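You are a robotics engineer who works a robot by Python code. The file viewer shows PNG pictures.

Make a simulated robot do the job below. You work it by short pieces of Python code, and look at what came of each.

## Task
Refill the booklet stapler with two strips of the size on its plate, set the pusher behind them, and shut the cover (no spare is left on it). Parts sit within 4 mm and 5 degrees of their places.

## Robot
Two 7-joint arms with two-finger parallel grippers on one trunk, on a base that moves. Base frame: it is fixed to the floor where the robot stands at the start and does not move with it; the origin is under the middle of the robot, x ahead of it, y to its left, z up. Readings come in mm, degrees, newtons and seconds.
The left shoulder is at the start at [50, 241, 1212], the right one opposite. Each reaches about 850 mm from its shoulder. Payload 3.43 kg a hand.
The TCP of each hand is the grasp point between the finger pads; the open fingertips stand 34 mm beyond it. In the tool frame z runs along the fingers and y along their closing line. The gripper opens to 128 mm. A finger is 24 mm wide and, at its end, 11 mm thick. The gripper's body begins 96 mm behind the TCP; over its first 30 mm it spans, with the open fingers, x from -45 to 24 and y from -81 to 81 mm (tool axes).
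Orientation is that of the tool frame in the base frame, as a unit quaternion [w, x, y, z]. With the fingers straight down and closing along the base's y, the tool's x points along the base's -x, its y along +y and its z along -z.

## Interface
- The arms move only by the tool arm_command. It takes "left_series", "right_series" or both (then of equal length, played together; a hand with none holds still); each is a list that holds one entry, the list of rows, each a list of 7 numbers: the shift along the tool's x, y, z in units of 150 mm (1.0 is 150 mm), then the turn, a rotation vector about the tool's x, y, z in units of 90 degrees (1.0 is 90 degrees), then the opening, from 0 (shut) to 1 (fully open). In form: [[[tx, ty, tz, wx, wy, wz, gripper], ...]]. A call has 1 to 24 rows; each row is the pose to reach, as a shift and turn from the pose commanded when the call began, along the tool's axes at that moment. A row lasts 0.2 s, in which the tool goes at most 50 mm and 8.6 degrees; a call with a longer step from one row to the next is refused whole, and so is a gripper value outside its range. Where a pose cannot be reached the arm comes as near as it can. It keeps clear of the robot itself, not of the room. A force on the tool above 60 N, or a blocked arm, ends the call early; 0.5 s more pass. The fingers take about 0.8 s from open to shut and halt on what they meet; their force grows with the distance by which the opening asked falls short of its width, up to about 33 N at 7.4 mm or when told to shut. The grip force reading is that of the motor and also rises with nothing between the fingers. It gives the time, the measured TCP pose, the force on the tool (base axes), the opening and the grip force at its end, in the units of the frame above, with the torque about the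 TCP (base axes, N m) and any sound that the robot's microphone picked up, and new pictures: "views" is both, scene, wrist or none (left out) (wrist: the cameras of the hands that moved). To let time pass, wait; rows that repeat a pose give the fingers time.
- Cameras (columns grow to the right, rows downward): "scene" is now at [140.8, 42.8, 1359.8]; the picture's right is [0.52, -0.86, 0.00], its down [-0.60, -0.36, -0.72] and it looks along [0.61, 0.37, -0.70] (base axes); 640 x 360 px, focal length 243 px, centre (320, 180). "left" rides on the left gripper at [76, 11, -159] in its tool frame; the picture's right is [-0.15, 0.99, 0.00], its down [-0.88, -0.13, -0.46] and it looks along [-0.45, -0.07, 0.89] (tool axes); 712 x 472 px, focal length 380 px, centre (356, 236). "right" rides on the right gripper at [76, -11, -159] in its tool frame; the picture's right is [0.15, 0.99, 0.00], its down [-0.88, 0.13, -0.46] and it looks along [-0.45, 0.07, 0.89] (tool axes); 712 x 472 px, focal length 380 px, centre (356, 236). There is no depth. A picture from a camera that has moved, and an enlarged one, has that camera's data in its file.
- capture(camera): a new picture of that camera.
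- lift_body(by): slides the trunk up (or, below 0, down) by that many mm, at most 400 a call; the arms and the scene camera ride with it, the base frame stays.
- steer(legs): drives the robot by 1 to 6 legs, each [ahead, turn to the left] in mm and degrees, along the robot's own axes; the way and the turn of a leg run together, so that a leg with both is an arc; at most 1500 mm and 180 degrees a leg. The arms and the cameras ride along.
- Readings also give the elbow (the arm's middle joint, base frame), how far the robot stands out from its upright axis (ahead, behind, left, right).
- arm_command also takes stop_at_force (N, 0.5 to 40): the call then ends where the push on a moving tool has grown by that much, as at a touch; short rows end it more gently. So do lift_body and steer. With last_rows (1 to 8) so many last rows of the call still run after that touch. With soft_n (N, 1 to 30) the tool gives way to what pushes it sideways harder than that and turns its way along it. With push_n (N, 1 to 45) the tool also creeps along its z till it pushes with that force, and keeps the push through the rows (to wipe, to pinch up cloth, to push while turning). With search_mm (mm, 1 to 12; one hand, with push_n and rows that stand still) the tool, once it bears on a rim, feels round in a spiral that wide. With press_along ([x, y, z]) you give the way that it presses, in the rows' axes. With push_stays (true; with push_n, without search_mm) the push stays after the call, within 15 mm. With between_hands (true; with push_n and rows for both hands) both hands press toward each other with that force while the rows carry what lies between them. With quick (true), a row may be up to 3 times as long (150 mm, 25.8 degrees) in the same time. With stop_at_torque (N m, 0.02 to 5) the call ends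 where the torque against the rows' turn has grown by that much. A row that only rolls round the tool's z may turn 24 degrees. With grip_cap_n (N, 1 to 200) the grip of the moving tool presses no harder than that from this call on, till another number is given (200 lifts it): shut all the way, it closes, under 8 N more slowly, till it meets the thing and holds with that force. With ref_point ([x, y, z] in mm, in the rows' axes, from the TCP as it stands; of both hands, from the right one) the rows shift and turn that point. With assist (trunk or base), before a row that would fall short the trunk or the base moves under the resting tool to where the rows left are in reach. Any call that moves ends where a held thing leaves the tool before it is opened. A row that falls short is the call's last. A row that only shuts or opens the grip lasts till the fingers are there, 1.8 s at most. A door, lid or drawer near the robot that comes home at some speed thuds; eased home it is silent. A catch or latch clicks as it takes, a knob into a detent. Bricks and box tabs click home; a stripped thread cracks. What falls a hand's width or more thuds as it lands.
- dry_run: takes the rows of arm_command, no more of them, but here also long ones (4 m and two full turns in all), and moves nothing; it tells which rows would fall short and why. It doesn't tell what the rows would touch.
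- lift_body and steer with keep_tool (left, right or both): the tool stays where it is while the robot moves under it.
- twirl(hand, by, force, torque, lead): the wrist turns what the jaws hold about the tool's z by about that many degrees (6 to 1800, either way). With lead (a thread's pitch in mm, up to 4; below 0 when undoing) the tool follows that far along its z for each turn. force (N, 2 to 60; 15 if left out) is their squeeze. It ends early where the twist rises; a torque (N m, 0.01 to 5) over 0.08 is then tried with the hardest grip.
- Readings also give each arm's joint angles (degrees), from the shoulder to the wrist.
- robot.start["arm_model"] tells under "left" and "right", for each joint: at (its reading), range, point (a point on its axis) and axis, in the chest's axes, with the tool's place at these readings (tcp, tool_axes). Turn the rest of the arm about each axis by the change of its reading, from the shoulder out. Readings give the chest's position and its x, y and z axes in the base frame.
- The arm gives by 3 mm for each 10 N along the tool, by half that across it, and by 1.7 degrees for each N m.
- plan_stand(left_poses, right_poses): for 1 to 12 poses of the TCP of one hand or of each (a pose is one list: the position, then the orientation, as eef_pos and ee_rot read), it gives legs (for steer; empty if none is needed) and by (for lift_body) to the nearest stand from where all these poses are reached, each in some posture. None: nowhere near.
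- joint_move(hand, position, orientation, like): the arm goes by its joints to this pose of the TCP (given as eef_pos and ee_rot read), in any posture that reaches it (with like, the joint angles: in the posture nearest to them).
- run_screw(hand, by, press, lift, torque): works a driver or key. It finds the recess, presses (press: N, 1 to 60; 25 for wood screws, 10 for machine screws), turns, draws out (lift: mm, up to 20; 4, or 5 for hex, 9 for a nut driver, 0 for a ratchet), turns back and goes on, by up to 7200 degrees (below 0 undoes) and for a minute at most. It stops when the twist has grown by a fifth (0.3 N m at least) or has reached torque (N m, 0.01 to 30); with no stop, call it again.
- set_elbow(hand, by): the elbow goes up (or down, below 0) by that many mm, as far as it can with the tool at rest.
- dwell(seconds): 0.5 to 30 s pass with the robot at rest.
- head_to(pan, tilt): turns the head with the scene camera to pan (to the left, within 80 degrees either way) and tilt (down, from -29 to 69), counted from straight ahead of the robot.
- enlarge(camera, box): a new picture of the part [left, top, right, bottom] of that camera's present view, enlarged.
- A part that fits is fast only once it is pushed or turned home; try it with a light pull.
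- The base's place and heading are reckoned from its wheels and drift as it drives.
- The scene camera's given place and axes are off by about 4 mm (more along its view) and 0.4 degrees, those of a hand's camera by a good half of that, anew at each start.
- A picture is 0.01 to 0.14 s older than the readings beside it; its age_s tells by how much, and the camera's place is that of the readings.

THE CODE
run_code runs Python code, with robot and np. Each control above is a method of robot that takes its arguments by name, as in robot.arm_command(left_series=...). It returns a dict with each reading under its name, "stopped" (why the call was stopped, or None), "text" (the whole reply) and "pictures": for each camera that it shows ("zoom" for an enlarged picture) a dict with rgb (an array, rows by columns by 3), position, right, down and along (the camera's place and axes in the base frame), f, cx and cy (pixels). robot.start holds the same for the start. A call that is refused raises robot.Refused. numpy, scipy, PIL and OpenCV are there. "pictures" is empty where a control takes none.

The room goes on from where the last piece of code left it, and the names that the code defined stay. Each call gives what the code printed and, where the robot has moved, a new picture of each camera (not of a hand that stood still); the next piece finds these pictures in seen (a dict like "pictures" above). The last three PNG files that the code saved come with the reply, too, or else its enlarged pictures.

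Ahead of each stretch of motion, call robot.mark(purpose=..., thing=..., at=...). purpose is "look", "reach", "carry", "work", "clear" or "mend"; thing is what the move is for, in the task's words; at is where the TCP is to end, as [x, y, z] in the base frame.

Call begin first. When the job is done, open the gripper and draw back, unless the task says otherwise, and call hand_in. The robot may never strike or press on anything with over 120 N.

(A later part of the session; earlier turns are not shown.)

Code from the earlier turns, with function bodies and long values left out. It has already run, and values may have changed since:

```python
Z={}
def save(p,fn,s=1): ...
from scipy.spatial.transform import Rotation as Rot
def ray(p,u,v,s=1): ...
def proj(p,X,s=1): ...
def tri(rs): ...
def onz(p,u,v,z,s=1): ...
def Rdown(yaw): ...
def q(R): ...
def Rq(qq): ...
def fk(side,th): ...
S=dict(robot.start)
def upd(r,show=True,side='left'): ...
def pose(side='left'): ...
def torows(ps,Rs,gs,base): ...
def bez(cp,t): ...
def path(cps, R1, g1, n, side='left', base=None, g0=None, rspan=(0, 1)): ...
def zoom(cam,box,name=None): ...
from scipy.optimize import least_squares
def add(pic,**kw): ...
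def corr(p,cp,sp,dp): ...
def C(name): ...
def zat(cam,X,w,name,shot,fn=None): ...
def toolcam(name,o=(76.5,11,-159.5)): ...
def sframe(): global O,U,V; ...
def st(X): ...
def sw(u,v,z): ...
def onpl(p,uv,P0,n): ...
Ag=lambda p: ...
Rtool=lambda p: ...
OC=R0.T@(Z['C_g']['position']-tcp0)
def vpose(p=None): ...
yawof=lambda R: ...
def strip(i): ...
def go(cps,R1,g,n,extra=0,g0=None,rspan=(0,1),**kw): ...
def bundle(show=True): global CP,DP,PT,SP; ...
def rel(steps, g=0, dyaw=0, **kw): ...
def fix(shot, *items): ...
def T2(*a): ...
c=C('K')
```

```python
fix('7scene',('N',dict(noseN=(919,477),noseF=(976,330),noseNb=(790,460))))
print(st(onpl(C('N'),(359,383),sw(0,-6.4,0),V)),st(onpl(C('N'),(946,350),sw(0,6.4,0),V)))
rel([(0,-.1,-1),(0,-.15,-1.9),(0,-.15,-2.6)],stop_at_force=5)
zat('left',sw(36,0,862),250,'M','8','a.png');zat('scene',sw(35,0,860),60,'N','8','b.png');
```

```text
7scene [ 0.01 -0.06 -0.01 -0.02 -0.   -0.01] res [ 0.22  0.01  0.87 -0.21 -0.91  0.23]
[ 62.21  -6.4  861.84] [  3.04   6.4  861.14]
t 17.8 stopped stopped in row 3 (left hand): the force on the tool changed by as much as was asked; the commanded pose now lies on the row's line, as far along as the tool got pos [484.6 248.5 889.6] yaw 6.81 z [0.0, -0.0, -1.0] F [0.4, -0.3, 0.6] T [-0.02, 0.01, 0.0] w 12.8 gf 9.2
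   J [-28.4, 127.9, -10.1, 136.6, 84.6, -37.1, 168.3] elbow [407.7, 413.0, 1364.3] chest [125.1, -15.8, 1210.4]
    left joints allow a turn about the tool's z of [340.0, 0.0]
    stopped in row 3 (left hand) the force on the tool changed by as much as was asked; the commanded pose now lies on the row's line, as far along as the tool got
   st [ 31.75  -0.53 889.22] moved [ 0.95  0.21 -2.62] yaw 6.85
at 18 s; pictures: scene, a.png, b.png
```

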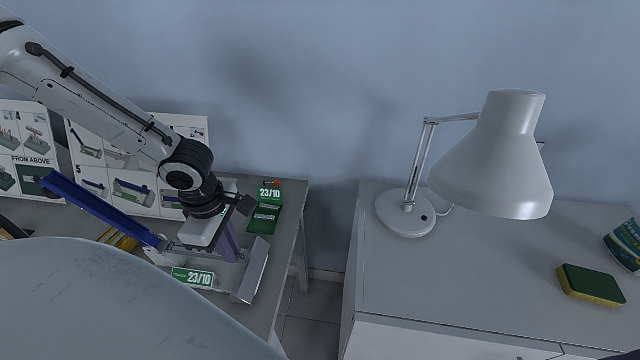

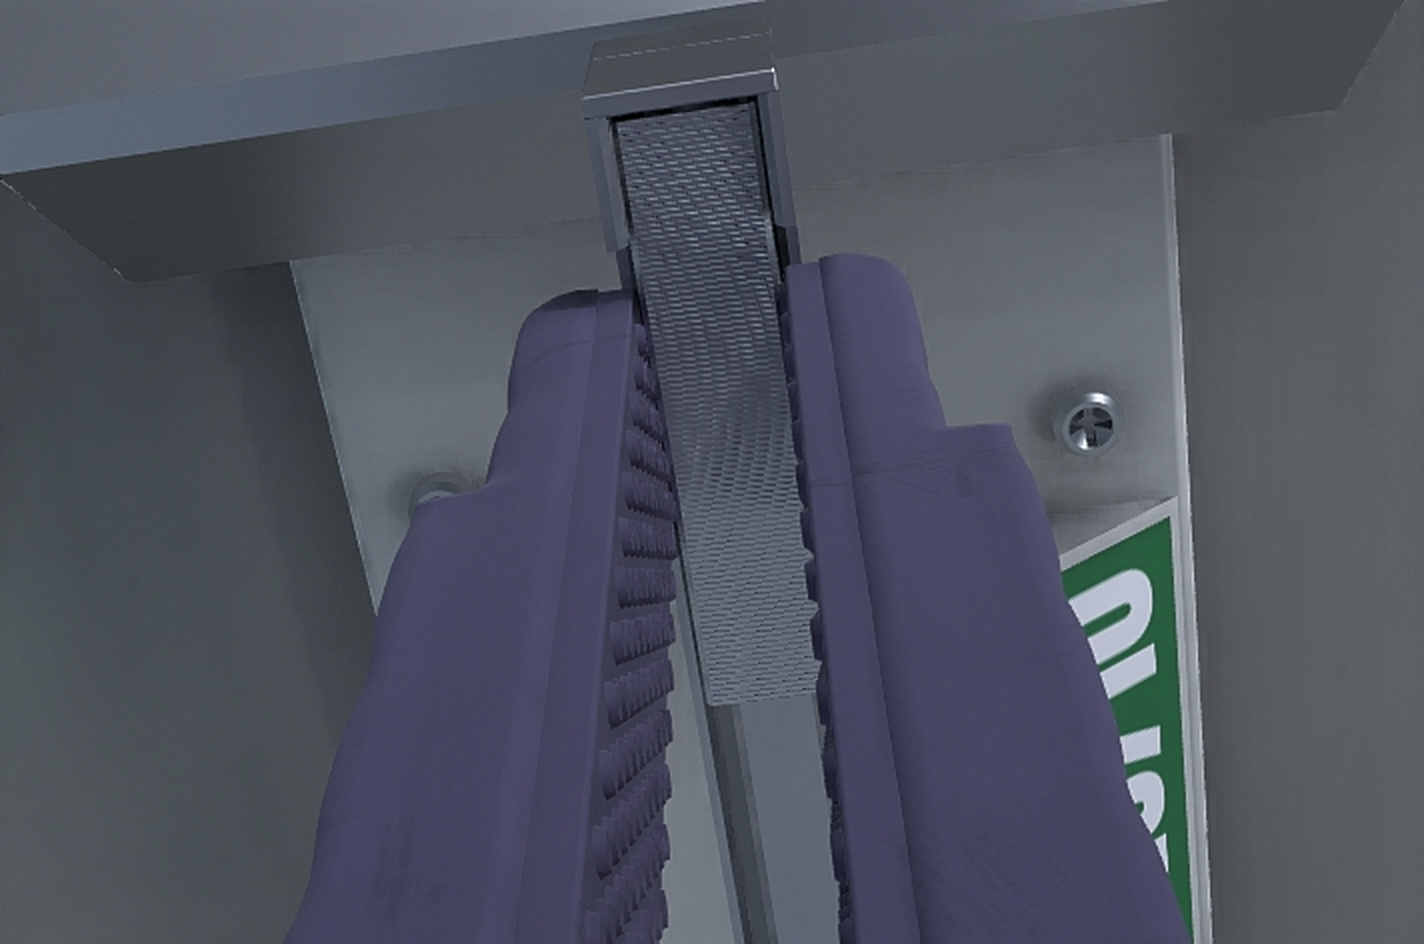

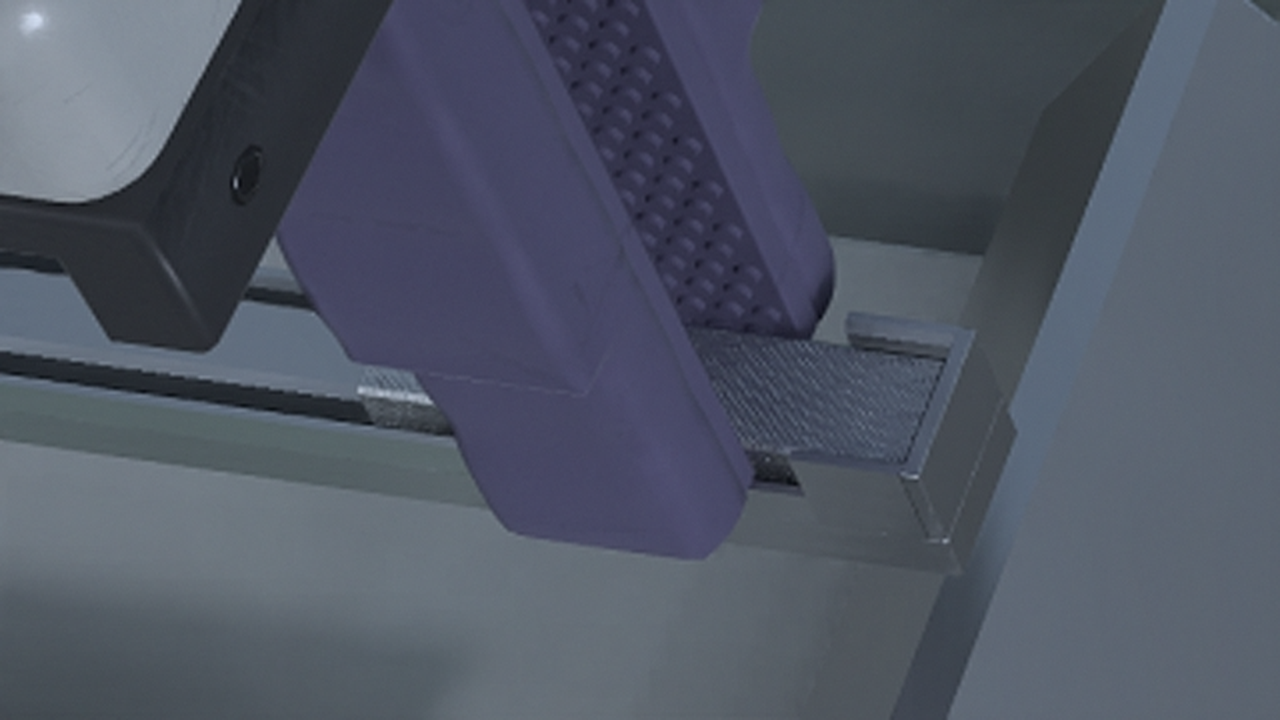

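```python
fix('8scene',('N',dict(noseN=(917,477),noseF=(975,330),noseNb=(788,460))))
print(st(onpl(C('N'),(356,391),sw(0,-6.4,0),V)),st(onpl(C('N'),(944,361),sw(0,6.4,0),V)))
robot.mark(purpose='clear',thing='first 23/10 staple strip',at=[float(x) for x in sw(32,0,890)])
r=upd(robot.arm_command(left_series=[[[0,0,0,0,0,0,22/128]]]))
zat('left',sw(36,0,862),250,'M9','9','a.png');zat('scene',sw(35,0,860),60,'N9','9','b.png');
```

```text
8scene [ 0.01 -0.1  -0.03 -0.03  0.   -0.01] res [ 0.38 -0.01  0.55 -0.13 -0.66  0.22]
[ 63.01  -6.4  859.95] [  3.6    6.4  858.71]
t 18.3 stopped None pos [484.6 248.5 889.6] yaw 6.81 z [0.0, -0.0, -1.0] F [0.6, -0.7, 0.3] T [-0.04, -0.04, 0.01] w 21.7 gf 0.0
   J [-28.4, 127.9, -10.1, 136.6, 84.6, -37.1, 168.4] elbow [407.7, 413.0, 1364.3] chest [125.2, -15.8, 1210.4]
    left_mean force [-0.32, -0.02, 0.12]
    right_mean force [-0.21, -0.29, -0.18]
    left joints allow a turn about the tool's z of [340.0, 0.0]
at 18 s; pictures: scene, left, a.png, b.png
```

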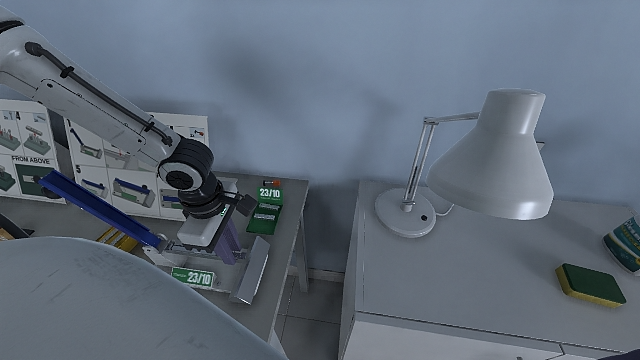

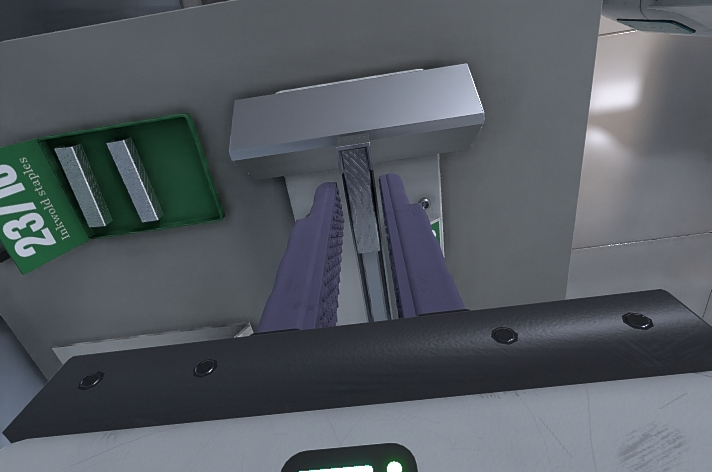

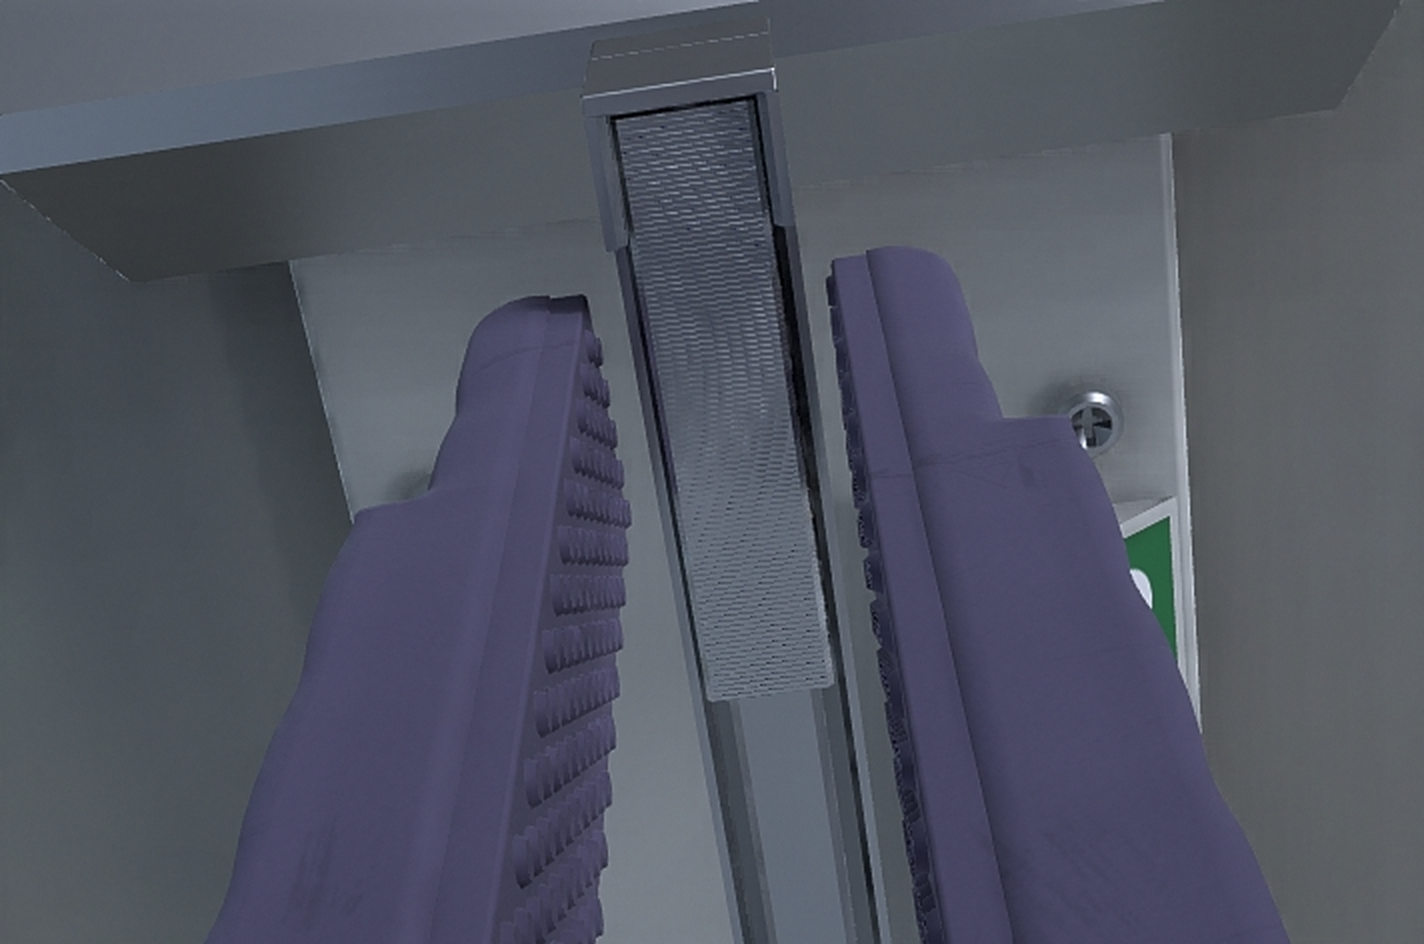

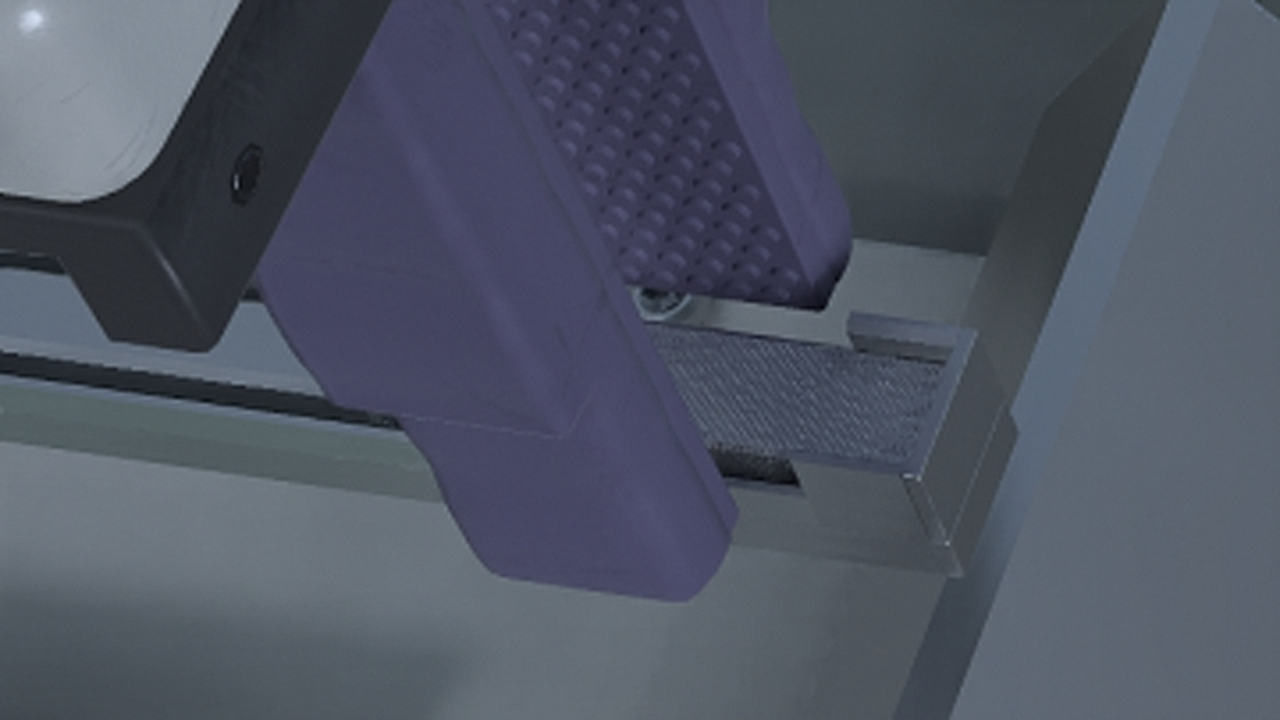

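```python
c2,y2,_=strip(2);print(c2,y2)
tgt=np.array([c2[0],c2[1],820.9])
robot.mark(purpose='reach',thing='second 23/10 staple strip',at=[float(x) for x in tgt])
p,R=vpose()
go([p+[0,0,65],tgt+[0,0,150],tgt+[0,0,60],tgt],Rdown(y2),22,13)
zat('left',c2,200,'P','10','a.png');zat('scene',c2+[0,0,10],55,'Q','10','b.png');zat('scene',sw(60,0,858),75,'Q2','10','c.png');
```

```text
[645.95 257.   790.51] 7.388918339844835
t 21.3 stopped None pos [646.5 256.1 820.2] yaw 7.22 z [-0.0086, 0.0023, -1.0] F [0.2, -0.3, 0.6] T [-0.01, 0.01, 0.0] w 21.7 gf 0.1
   J [-63.8, 132.5, 16.7, 95.1, 112.2, -38.3, 137.7] elbow [491.7, 366.5, 1290.1] chest [125.2, -15.8, 1210.4]
    left joints allow a turn about the tool's z of [310.0, -50.0]
   vpose [645.72 256.59 819.51] yaw 7.20 [-0.0084, 0.0028, -1.0] err [-0.23 -0.41 -1.39] st [ 20.96 162.55 819.51]
at 21 s; pictures: scene, left, a.png, b.png, c.png
```

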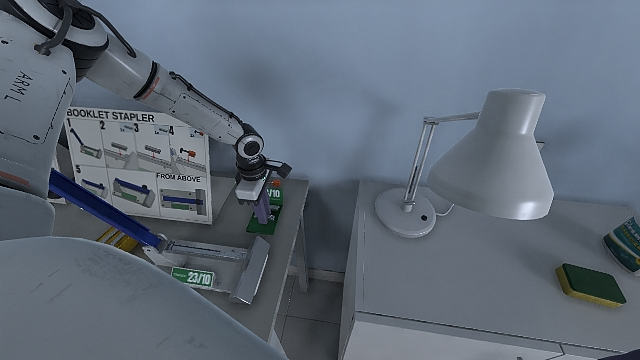

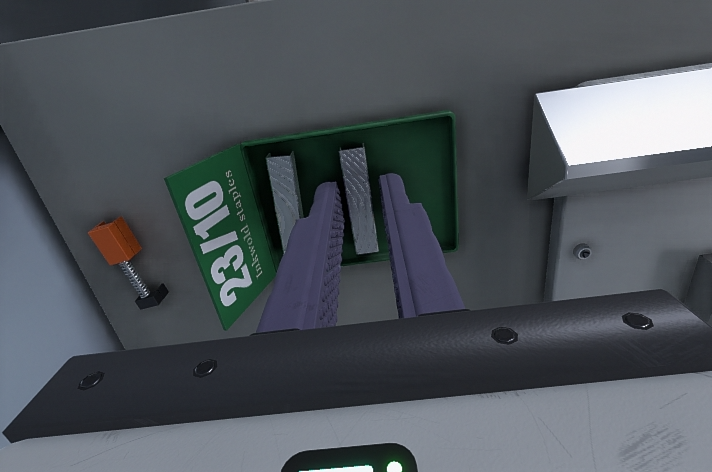

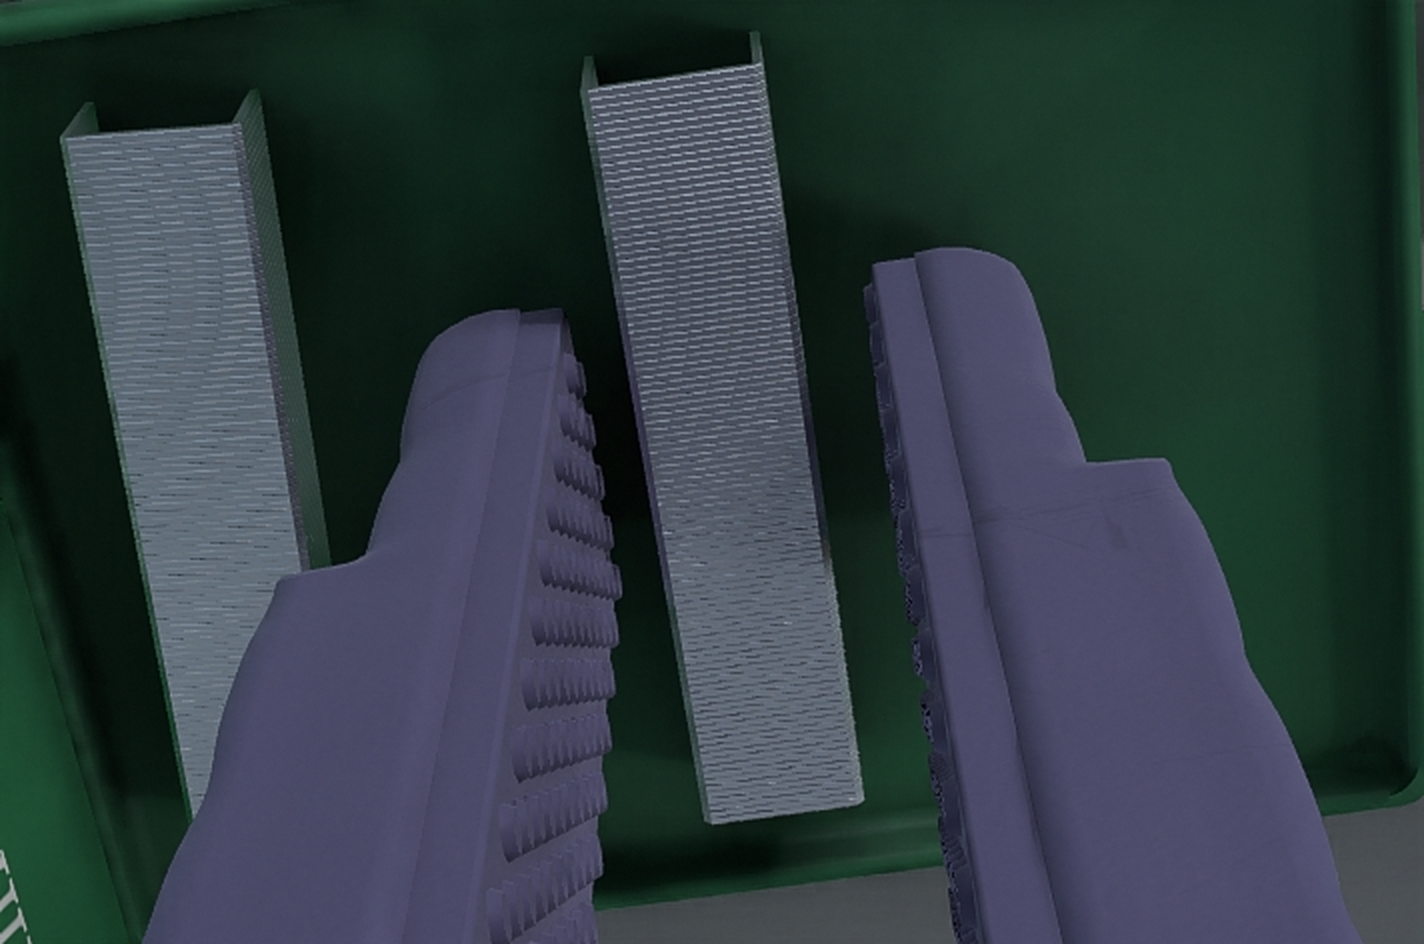

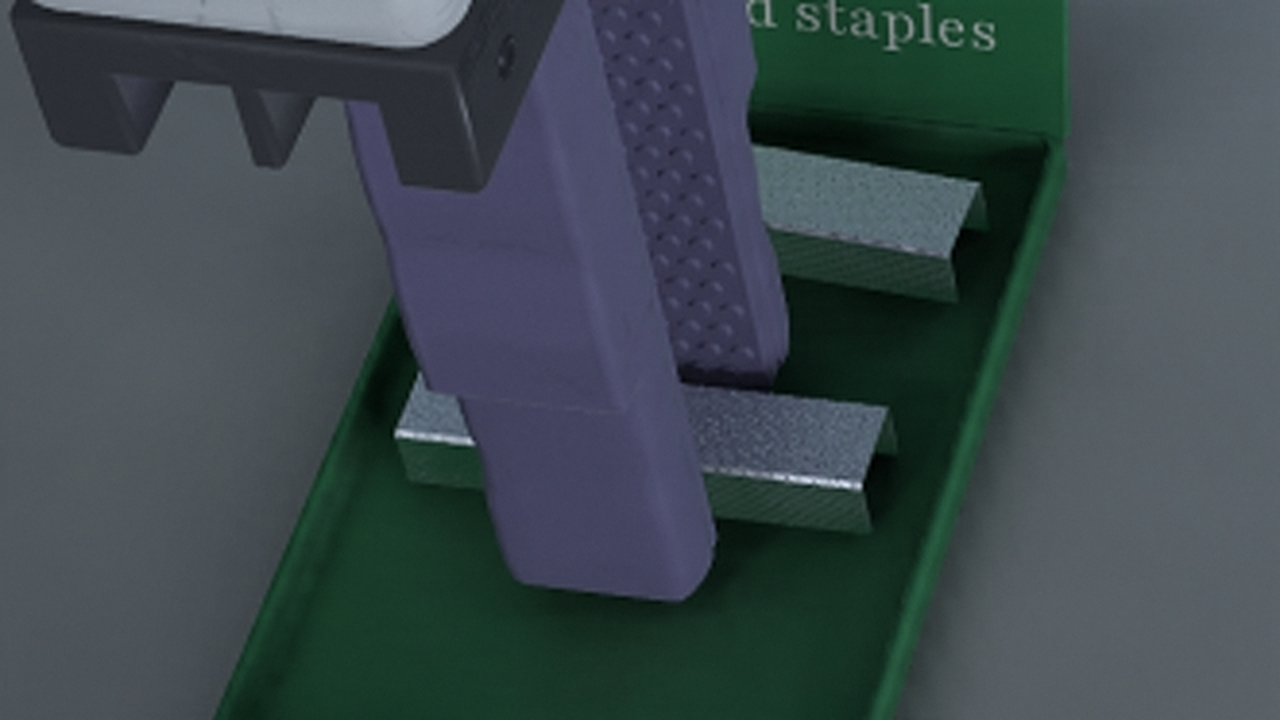

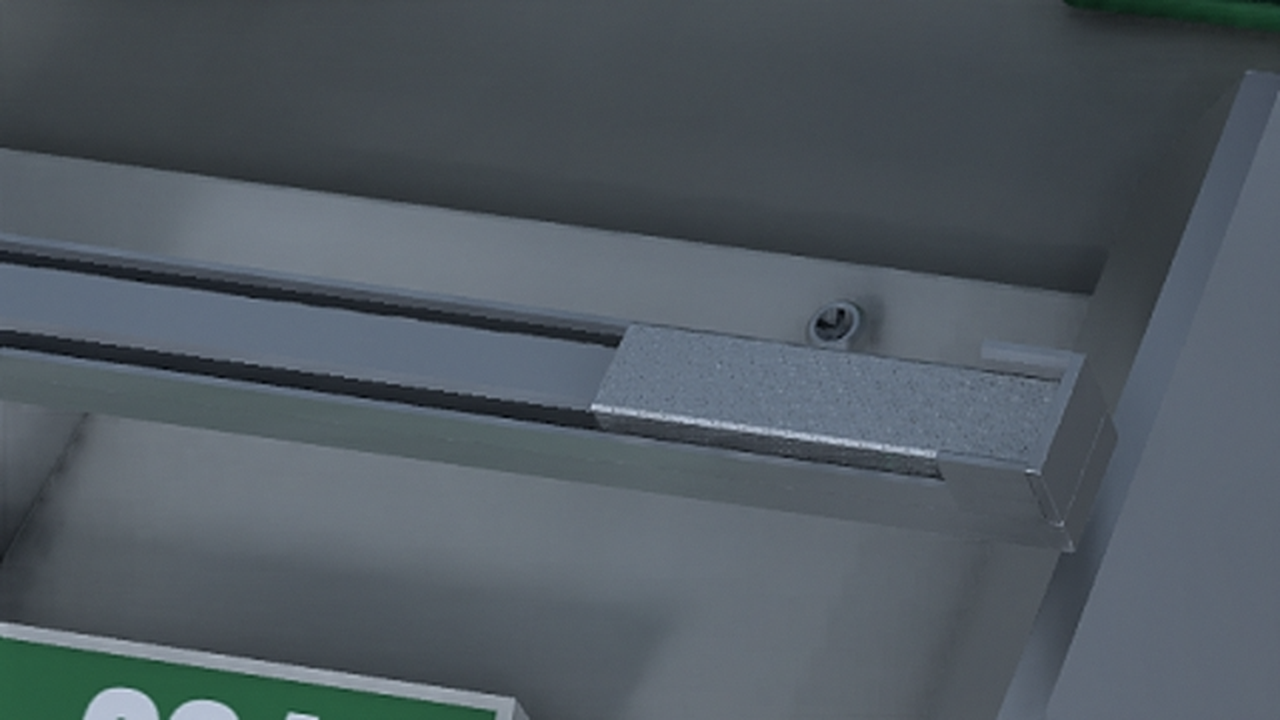

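```python
fix('10left',('P',dict(s2FR=(581,92),s2NR=(764,63),s2FL=(706,826),s2NL=(865,803),s3FR=(60,137),s3NR=(241,123))))
fix('10scene',('Q',dict(s2NL=(394,435),s2NR=(863,487),s2FR=(890,407),s3NR=(950,257),s3FR=(981,183))),('Q2',dict(noseN=(1040,472),noseF=(1086,354),screw3=(833,322))))
X,e=tri([ray(C('P'),563,308,2),ray(C('Q'),773,386,2)]);print(X,e)
print([st(onpl(C('Q2'),uv,sw(0,v,0),V)) for uv,v in [((589,408),-6.4),((632,324),6.4),((936,453),-6.4)]])
for nm,uv in (('P',(563,308)),('E_g',(570,304))):
    c=C(nm);R=Rtool(Z[nm]);R=Rot.from_rotvec(np.radians(SP[Z[nm]['shot']][3:])).as_matrix()@R;print(nm,c['position']-R@OC,R[:,2].tolist())
```

```text
10left [-0.46 -0.13  0.41 -0.01  0.01  0.12] res [ 1.35 -0.62 -0.75  0.55  2.88 -1.29 -0.84  0.83  1.08  0.57 -3.35 -0.08]
10scene [-0.08 -0.06  0.02 -0.02 -0.02 -0.  ] res [ 0.29 -0.44 -0.54  0.48 -0.38 -0.3   0.44 -0.73  0.3  -0.51 -0.49  0.51 -0.09  0.5   0.71  0.45]
[658.52 245.52 785.8 ] [0.04 0.04]
[array([ 63.34,  -6.4 , 858.9 ]), array([ 63.52,   6.4 , 857.97]), array([ 15.33,  -6.4 , 859.95])]
P [646.81 256.81 820.  ] [-0.008653119945383942, 0.00255753697798954, -0.9999592904312736]
E_g [616.43 251.63 821.43] [0.0017124842052427829, -5.197511570988284e-05, -0.9999985323471403]
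at 21 s; pictures: none, as the robot has not moved
```

```python
r=upd(robot.arm_command(left_series=[[[0,0,0,0,0,0,0]]],grip_cap_n=8))
assert 11<S['left_grip_width']<14
YR=np.degrees(np.arctan2(-U[0],U[1]))
p,R=vpose()
cps=[p+[0,0,105],sw(95,40,925),sw(95,0,902)]
print(robot.dry_run(left_series=[path(cps,Rdown(YR),0,12,base=(p,R))+torows([sw(95,0,889),sw(136,0,892)],[Rdown(YR)]*2,[0,0],(p,R))])['text'])
robot.mark(purpose='carry',thing='second 23/10 staple strip',at=[float(x) for x in sw(93,0,889)])
go(cps,Rdown(YR),0,12)
zat('left',sw(70,0,862),360,'R','11','a.png');zat('scene',sw(85,0,860),105,'S','11','b.png');zat('left',sw(98,0,866),220,'R2','11','c.png');
```

```text
t 22.4 stopped None pos [646.6 256.2 820.2] yaw 7.22 z [-0.0086, 0.0023, -1.0] F [-1.0, 0.3, -0.8] T [0.0, -0.01, 0.01] w 12.8 gf 10.0
   J [-63.8, 132.5, 16.7, 95.1, 112.2, -38.2, 137.6] elbow [491.7, 366.5, 1290.1] chest [125.2, -15.8, 1210.4]
    left_mean force [-0.16, -0.14, -0.04]
    right_mean force [0.06, 0.18, 0.21]
    left joints allow a turn about the tool's z of [310.0, -50.0]
every row is in reach
t 25.2 stopped None pos [476.1 310.2 901.7] yaw 7.38 z [0.0058, -0.0025, -1.0] F [0.3, -0.1, 0.6] T [-0.04, 0.01, -0.03] w 12.7 gf 9.6
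   J [-10.2, 127.0, -32.0, 135.0, 91.6, -34.6, 149.3] elbow [353.5, 431.1, 1382.9] chest [125.1, -15.8, 1210.7]
    left joints allow a turn about the tool's z of [320.0, -40.0]
   vpose [475.44 309.41 901.14] yaw 7.23 [0.0051, -0.0033, -1.0] err [ 0.03 -1.04 -0.86] st [ 93.97  -0.09 901.14]
at 25 s; pictures: scene, left, a.png, b.png, c.png
```

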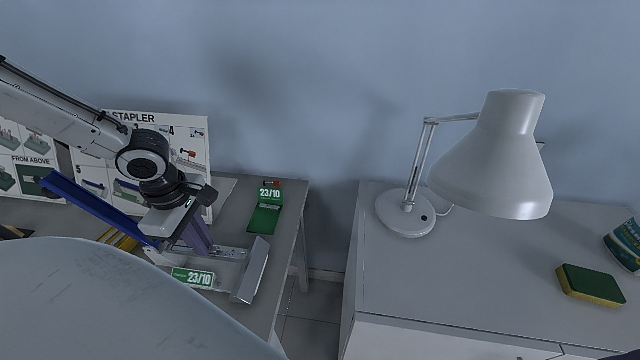

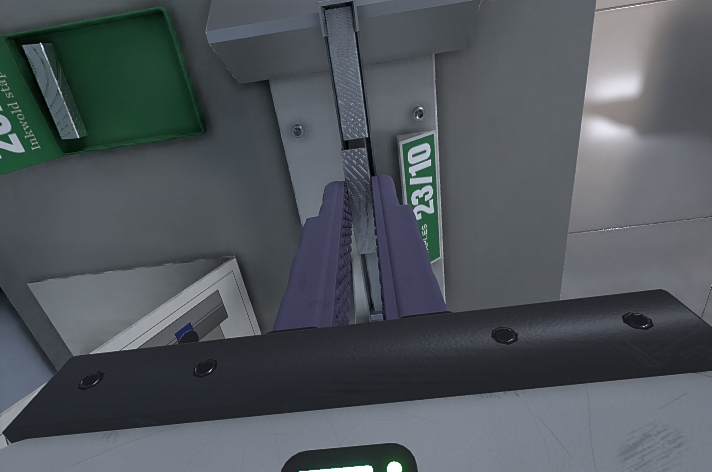

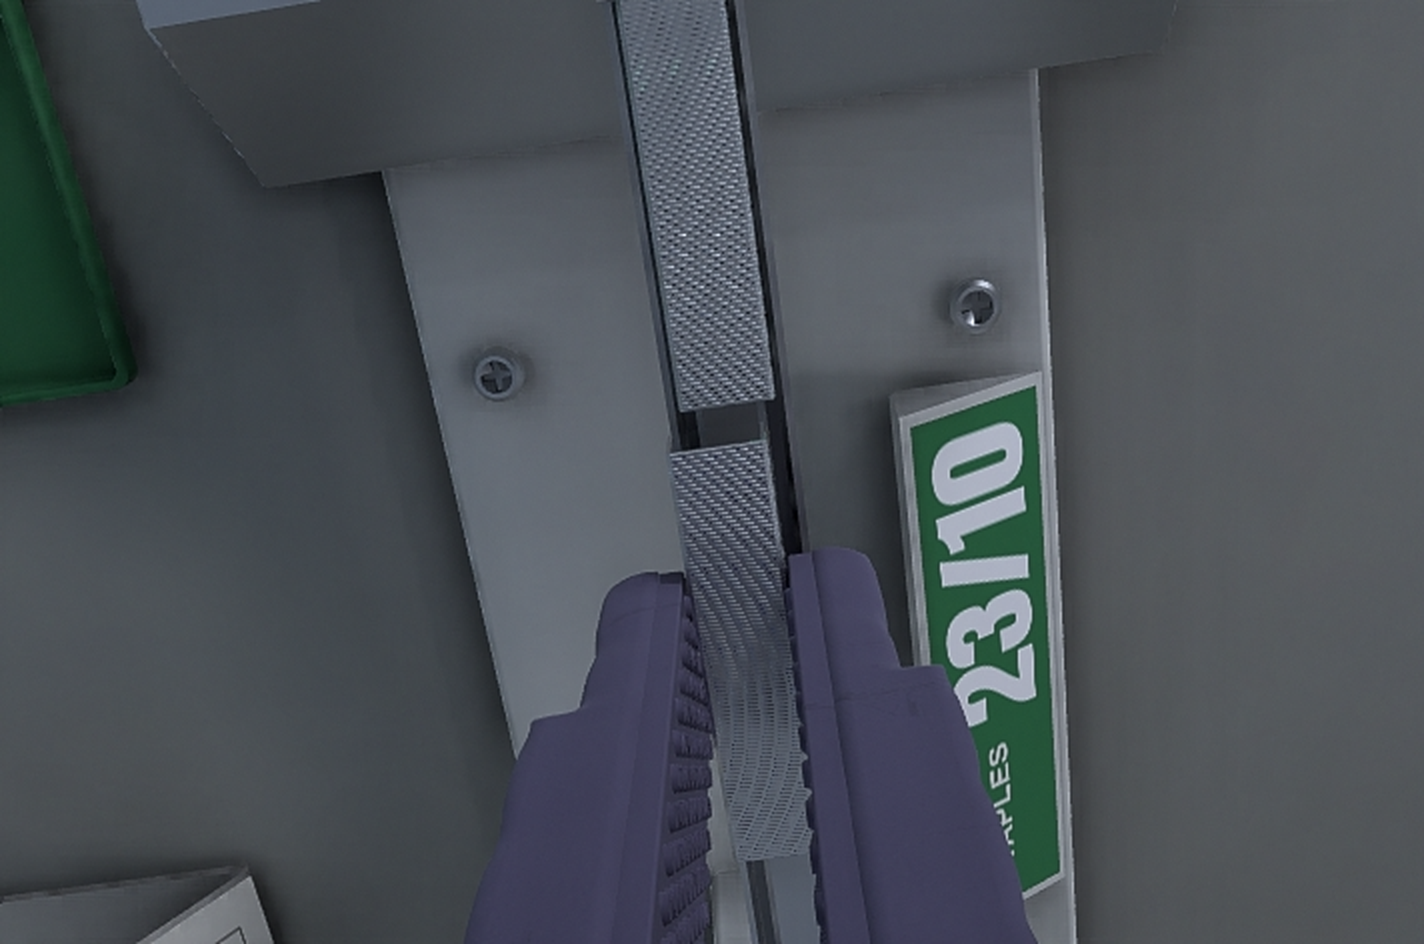

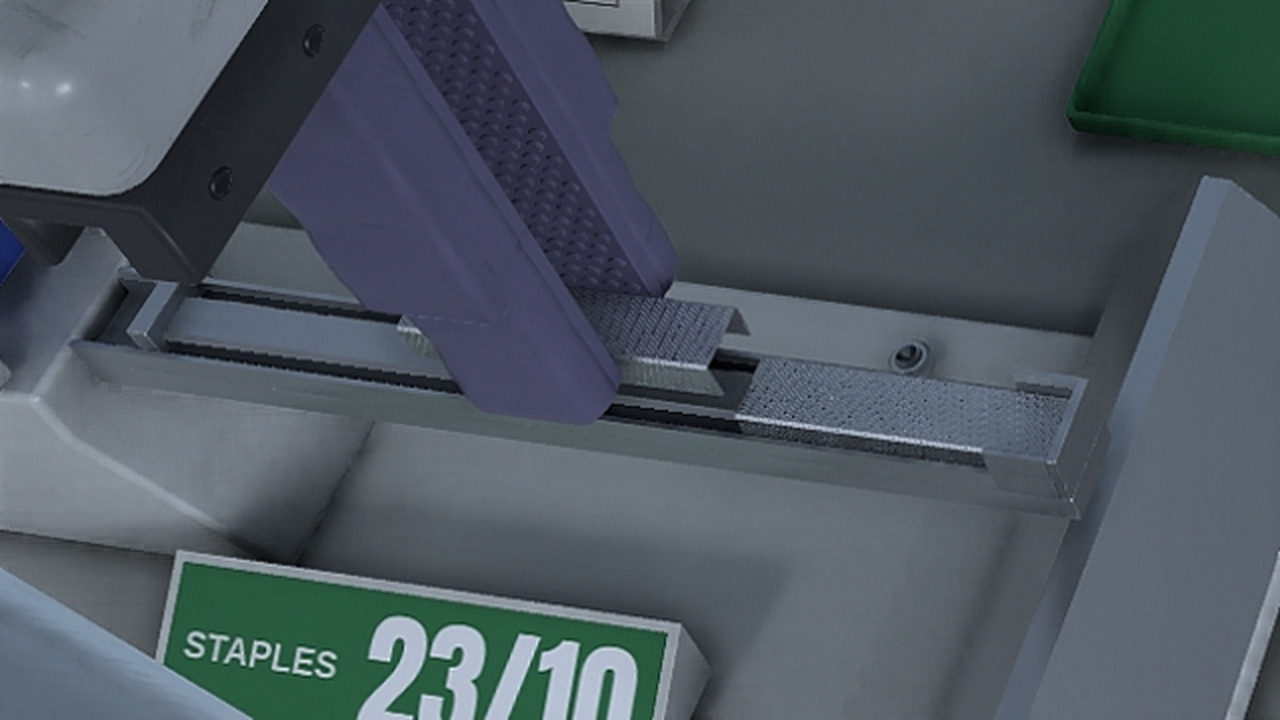

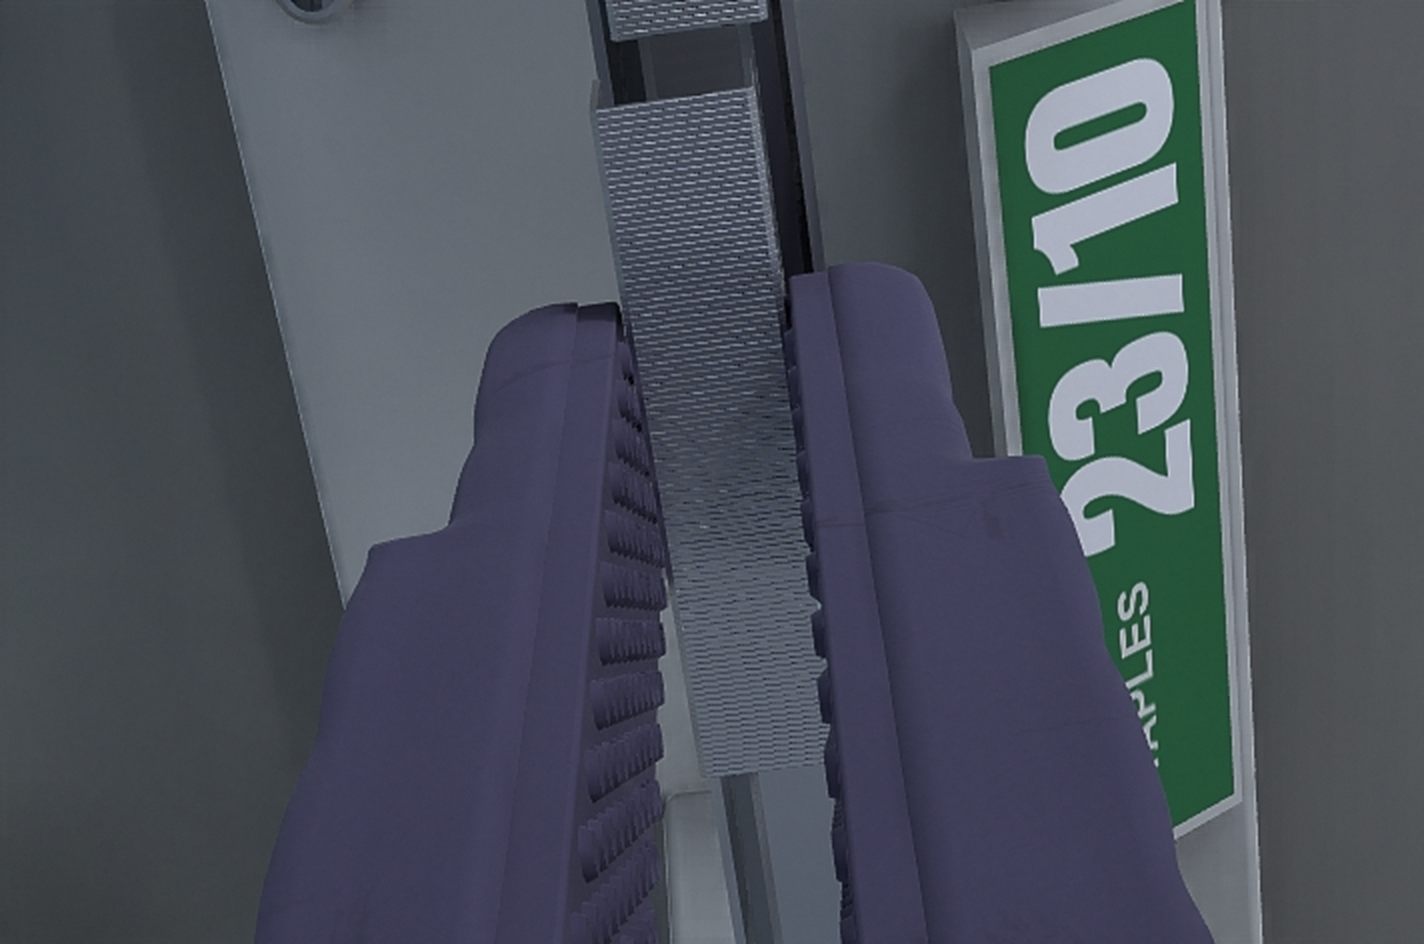

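```python
fix('11left',('R',dict(screw3=(496,378),screw1=(976,307),pBR=(1041,372),pTR=(900,418),pBL=(1066,877))))
fix('11scene',('S',dict(noseN=(1057,462),noseF=(1089,378),screw3=(908,356),stopNF=(147,337),stopFF=(182,284),pTL=(176,550),pTR=(679,623))))
print('front',T2('R2',(591,110),'S',(735,306)),T2('R2',(757,85),'S',(707,367)))
print('strip1 rear',T2('R2',(611,43),'S',(761,358)),T2('R2',(768,18),'S',(734,420)))
c=C('R2');zt=872
print([st(onz(c,*uv,zt,2)) for uv in[(591,110),(757,85),(700,778)]])
print([st(onz(c,*uv,858.8,2)) for uv in[(611,43),(768,18)]])
print([st(onz(c,*uv,O[2]-7.9,2)) for uv in [(585,0),(794,0),(826,262),(709,782),(737,943)]])
print([st(onz(c,*uv,O[2]-6.7,2)) for uv in [(758,778),(790,943)]])
print([st(onpl(C('S'),uv,sw(0,-5.6,0),V)) for uv in [(397,328),(707,367),(724,396)]])
```

```text
11left [ 0.59  1.01  0.52  0.05 -0.04 -0.02] res [-0.84  0.15  0.77  0.7   0.44 -0.71 -0.31  0.6  -0.36 -0.35]
11scene [-0.04 -0.03 -0.02  0.02  0.03 -0.09] res [-1.33  1.39 -0.57  1.21  0.25  0.83 -1.05 -0.16  2.02 -5.86  0.02  1.73  0.84  1.01]
front (array([ 64.92,   7.78, 873.95]), array([0.04, 0.04])) (array([ 64.45,  -4.98, 874.46]), array([0.2, 0.2]))
strip1 rear (array([ 63.78,   6.45, 858.1 ]), array([0.31, 0.31])) (array([ 63.3 ,  -6.47, 858.4 ]), array([0.07, 0.07]))
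[array([ 65.36,   7.96, 872.  ]), array([ 65.23,  -5.05, 872.  ]), array([125.53,   7.9 , 872.  ])]
[array([ 63.37,   6.58, 858.8 ]), array([ 63.15,  -6.43, 858.8 ])]
[array([ 60.46,   8.46, 854.69]), array([ 62.88,  -8.72, 854.69]), array([ 85.63,  -8.72, 854.69]), array([135.84,   8.57, 854.69]), array([154.59,   8.35, 854.69])]
[array([135.37,   3.75, 855.89]), array([154.52,   3.03, 855.89])]
[array([123.79,  -5.6 , 874.6 ]), array([ 63.47,  -5.6 , 875.91]), array([ 63.5 ,  -5.6 , 865.52])]
at 25 s; pictures: none, as the robot has not moved
```

```python
fix('11scene',('S',dict(noseN=(1057,462),noseF=(1089,378),screw3=(908,356),stopNF=(147,337),pTL=(176,550),pTR=(679,623))))
print('front',T2('R2',(591,110),'S',(735,306)),T2('R2',(757,85),'S',(707,367)))
rel([(0.2,-.7,-1.5),(0.4,-1.2,-3.5),(0.4,-1.3,-5.2),(0.4,-1.3,-6.8),(0.4,-1.3,-8.3),(0.4,-1.3,-9.7),(0.4,-1.3,-11),(0.4,-1.3,-12)],stop_at_force=4)
zat('left',sw(70,0,862),360,'R','12','a.png');zat('scene',sw(85,0,860),105,'S','12','b.png');zat('left',sw(95,0,862),230,'R2','12','c.png');
```

```text
11scene [-0.06 -0.02 -0.05 -0.01  0.02 -0.03] res [-1.09  0.74 -0.27  0.59  0.59  0.08 -0.5  -1.55  0.39  0.35  1.02  0.04]
front (array([ 65.11,   7.77, 873.45]), array([0.12, 0.12])) (array([ 64.63,  -5.01, 873.97]), array([0.13, 0.13]))
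t 27.2 stopped None pos [475.2 310.2 890.4] yaw 7.22 z [0.0056, 0.0004, -1.0] F [2.3, 0.0, 1.7] T [0.03, -0.06, -0.09] w 12.7 gf 10.0
   J [-12.4, 125.4, -31.5, 134.7, 87.6, -34.2, 152.3] elbow [360.6, 439.9, 1372.1] chest [125.3, -15.8, 1210.7]
    left joints allow a turn about the tool's z of [320.0, -20.0]
   st [ 94.04  -0.83 889.52] moved [  0.08  -0.74 -11.61] yaw 7.24
at 27 s; pictures: scene, left, a.png, b.png, c.png
```

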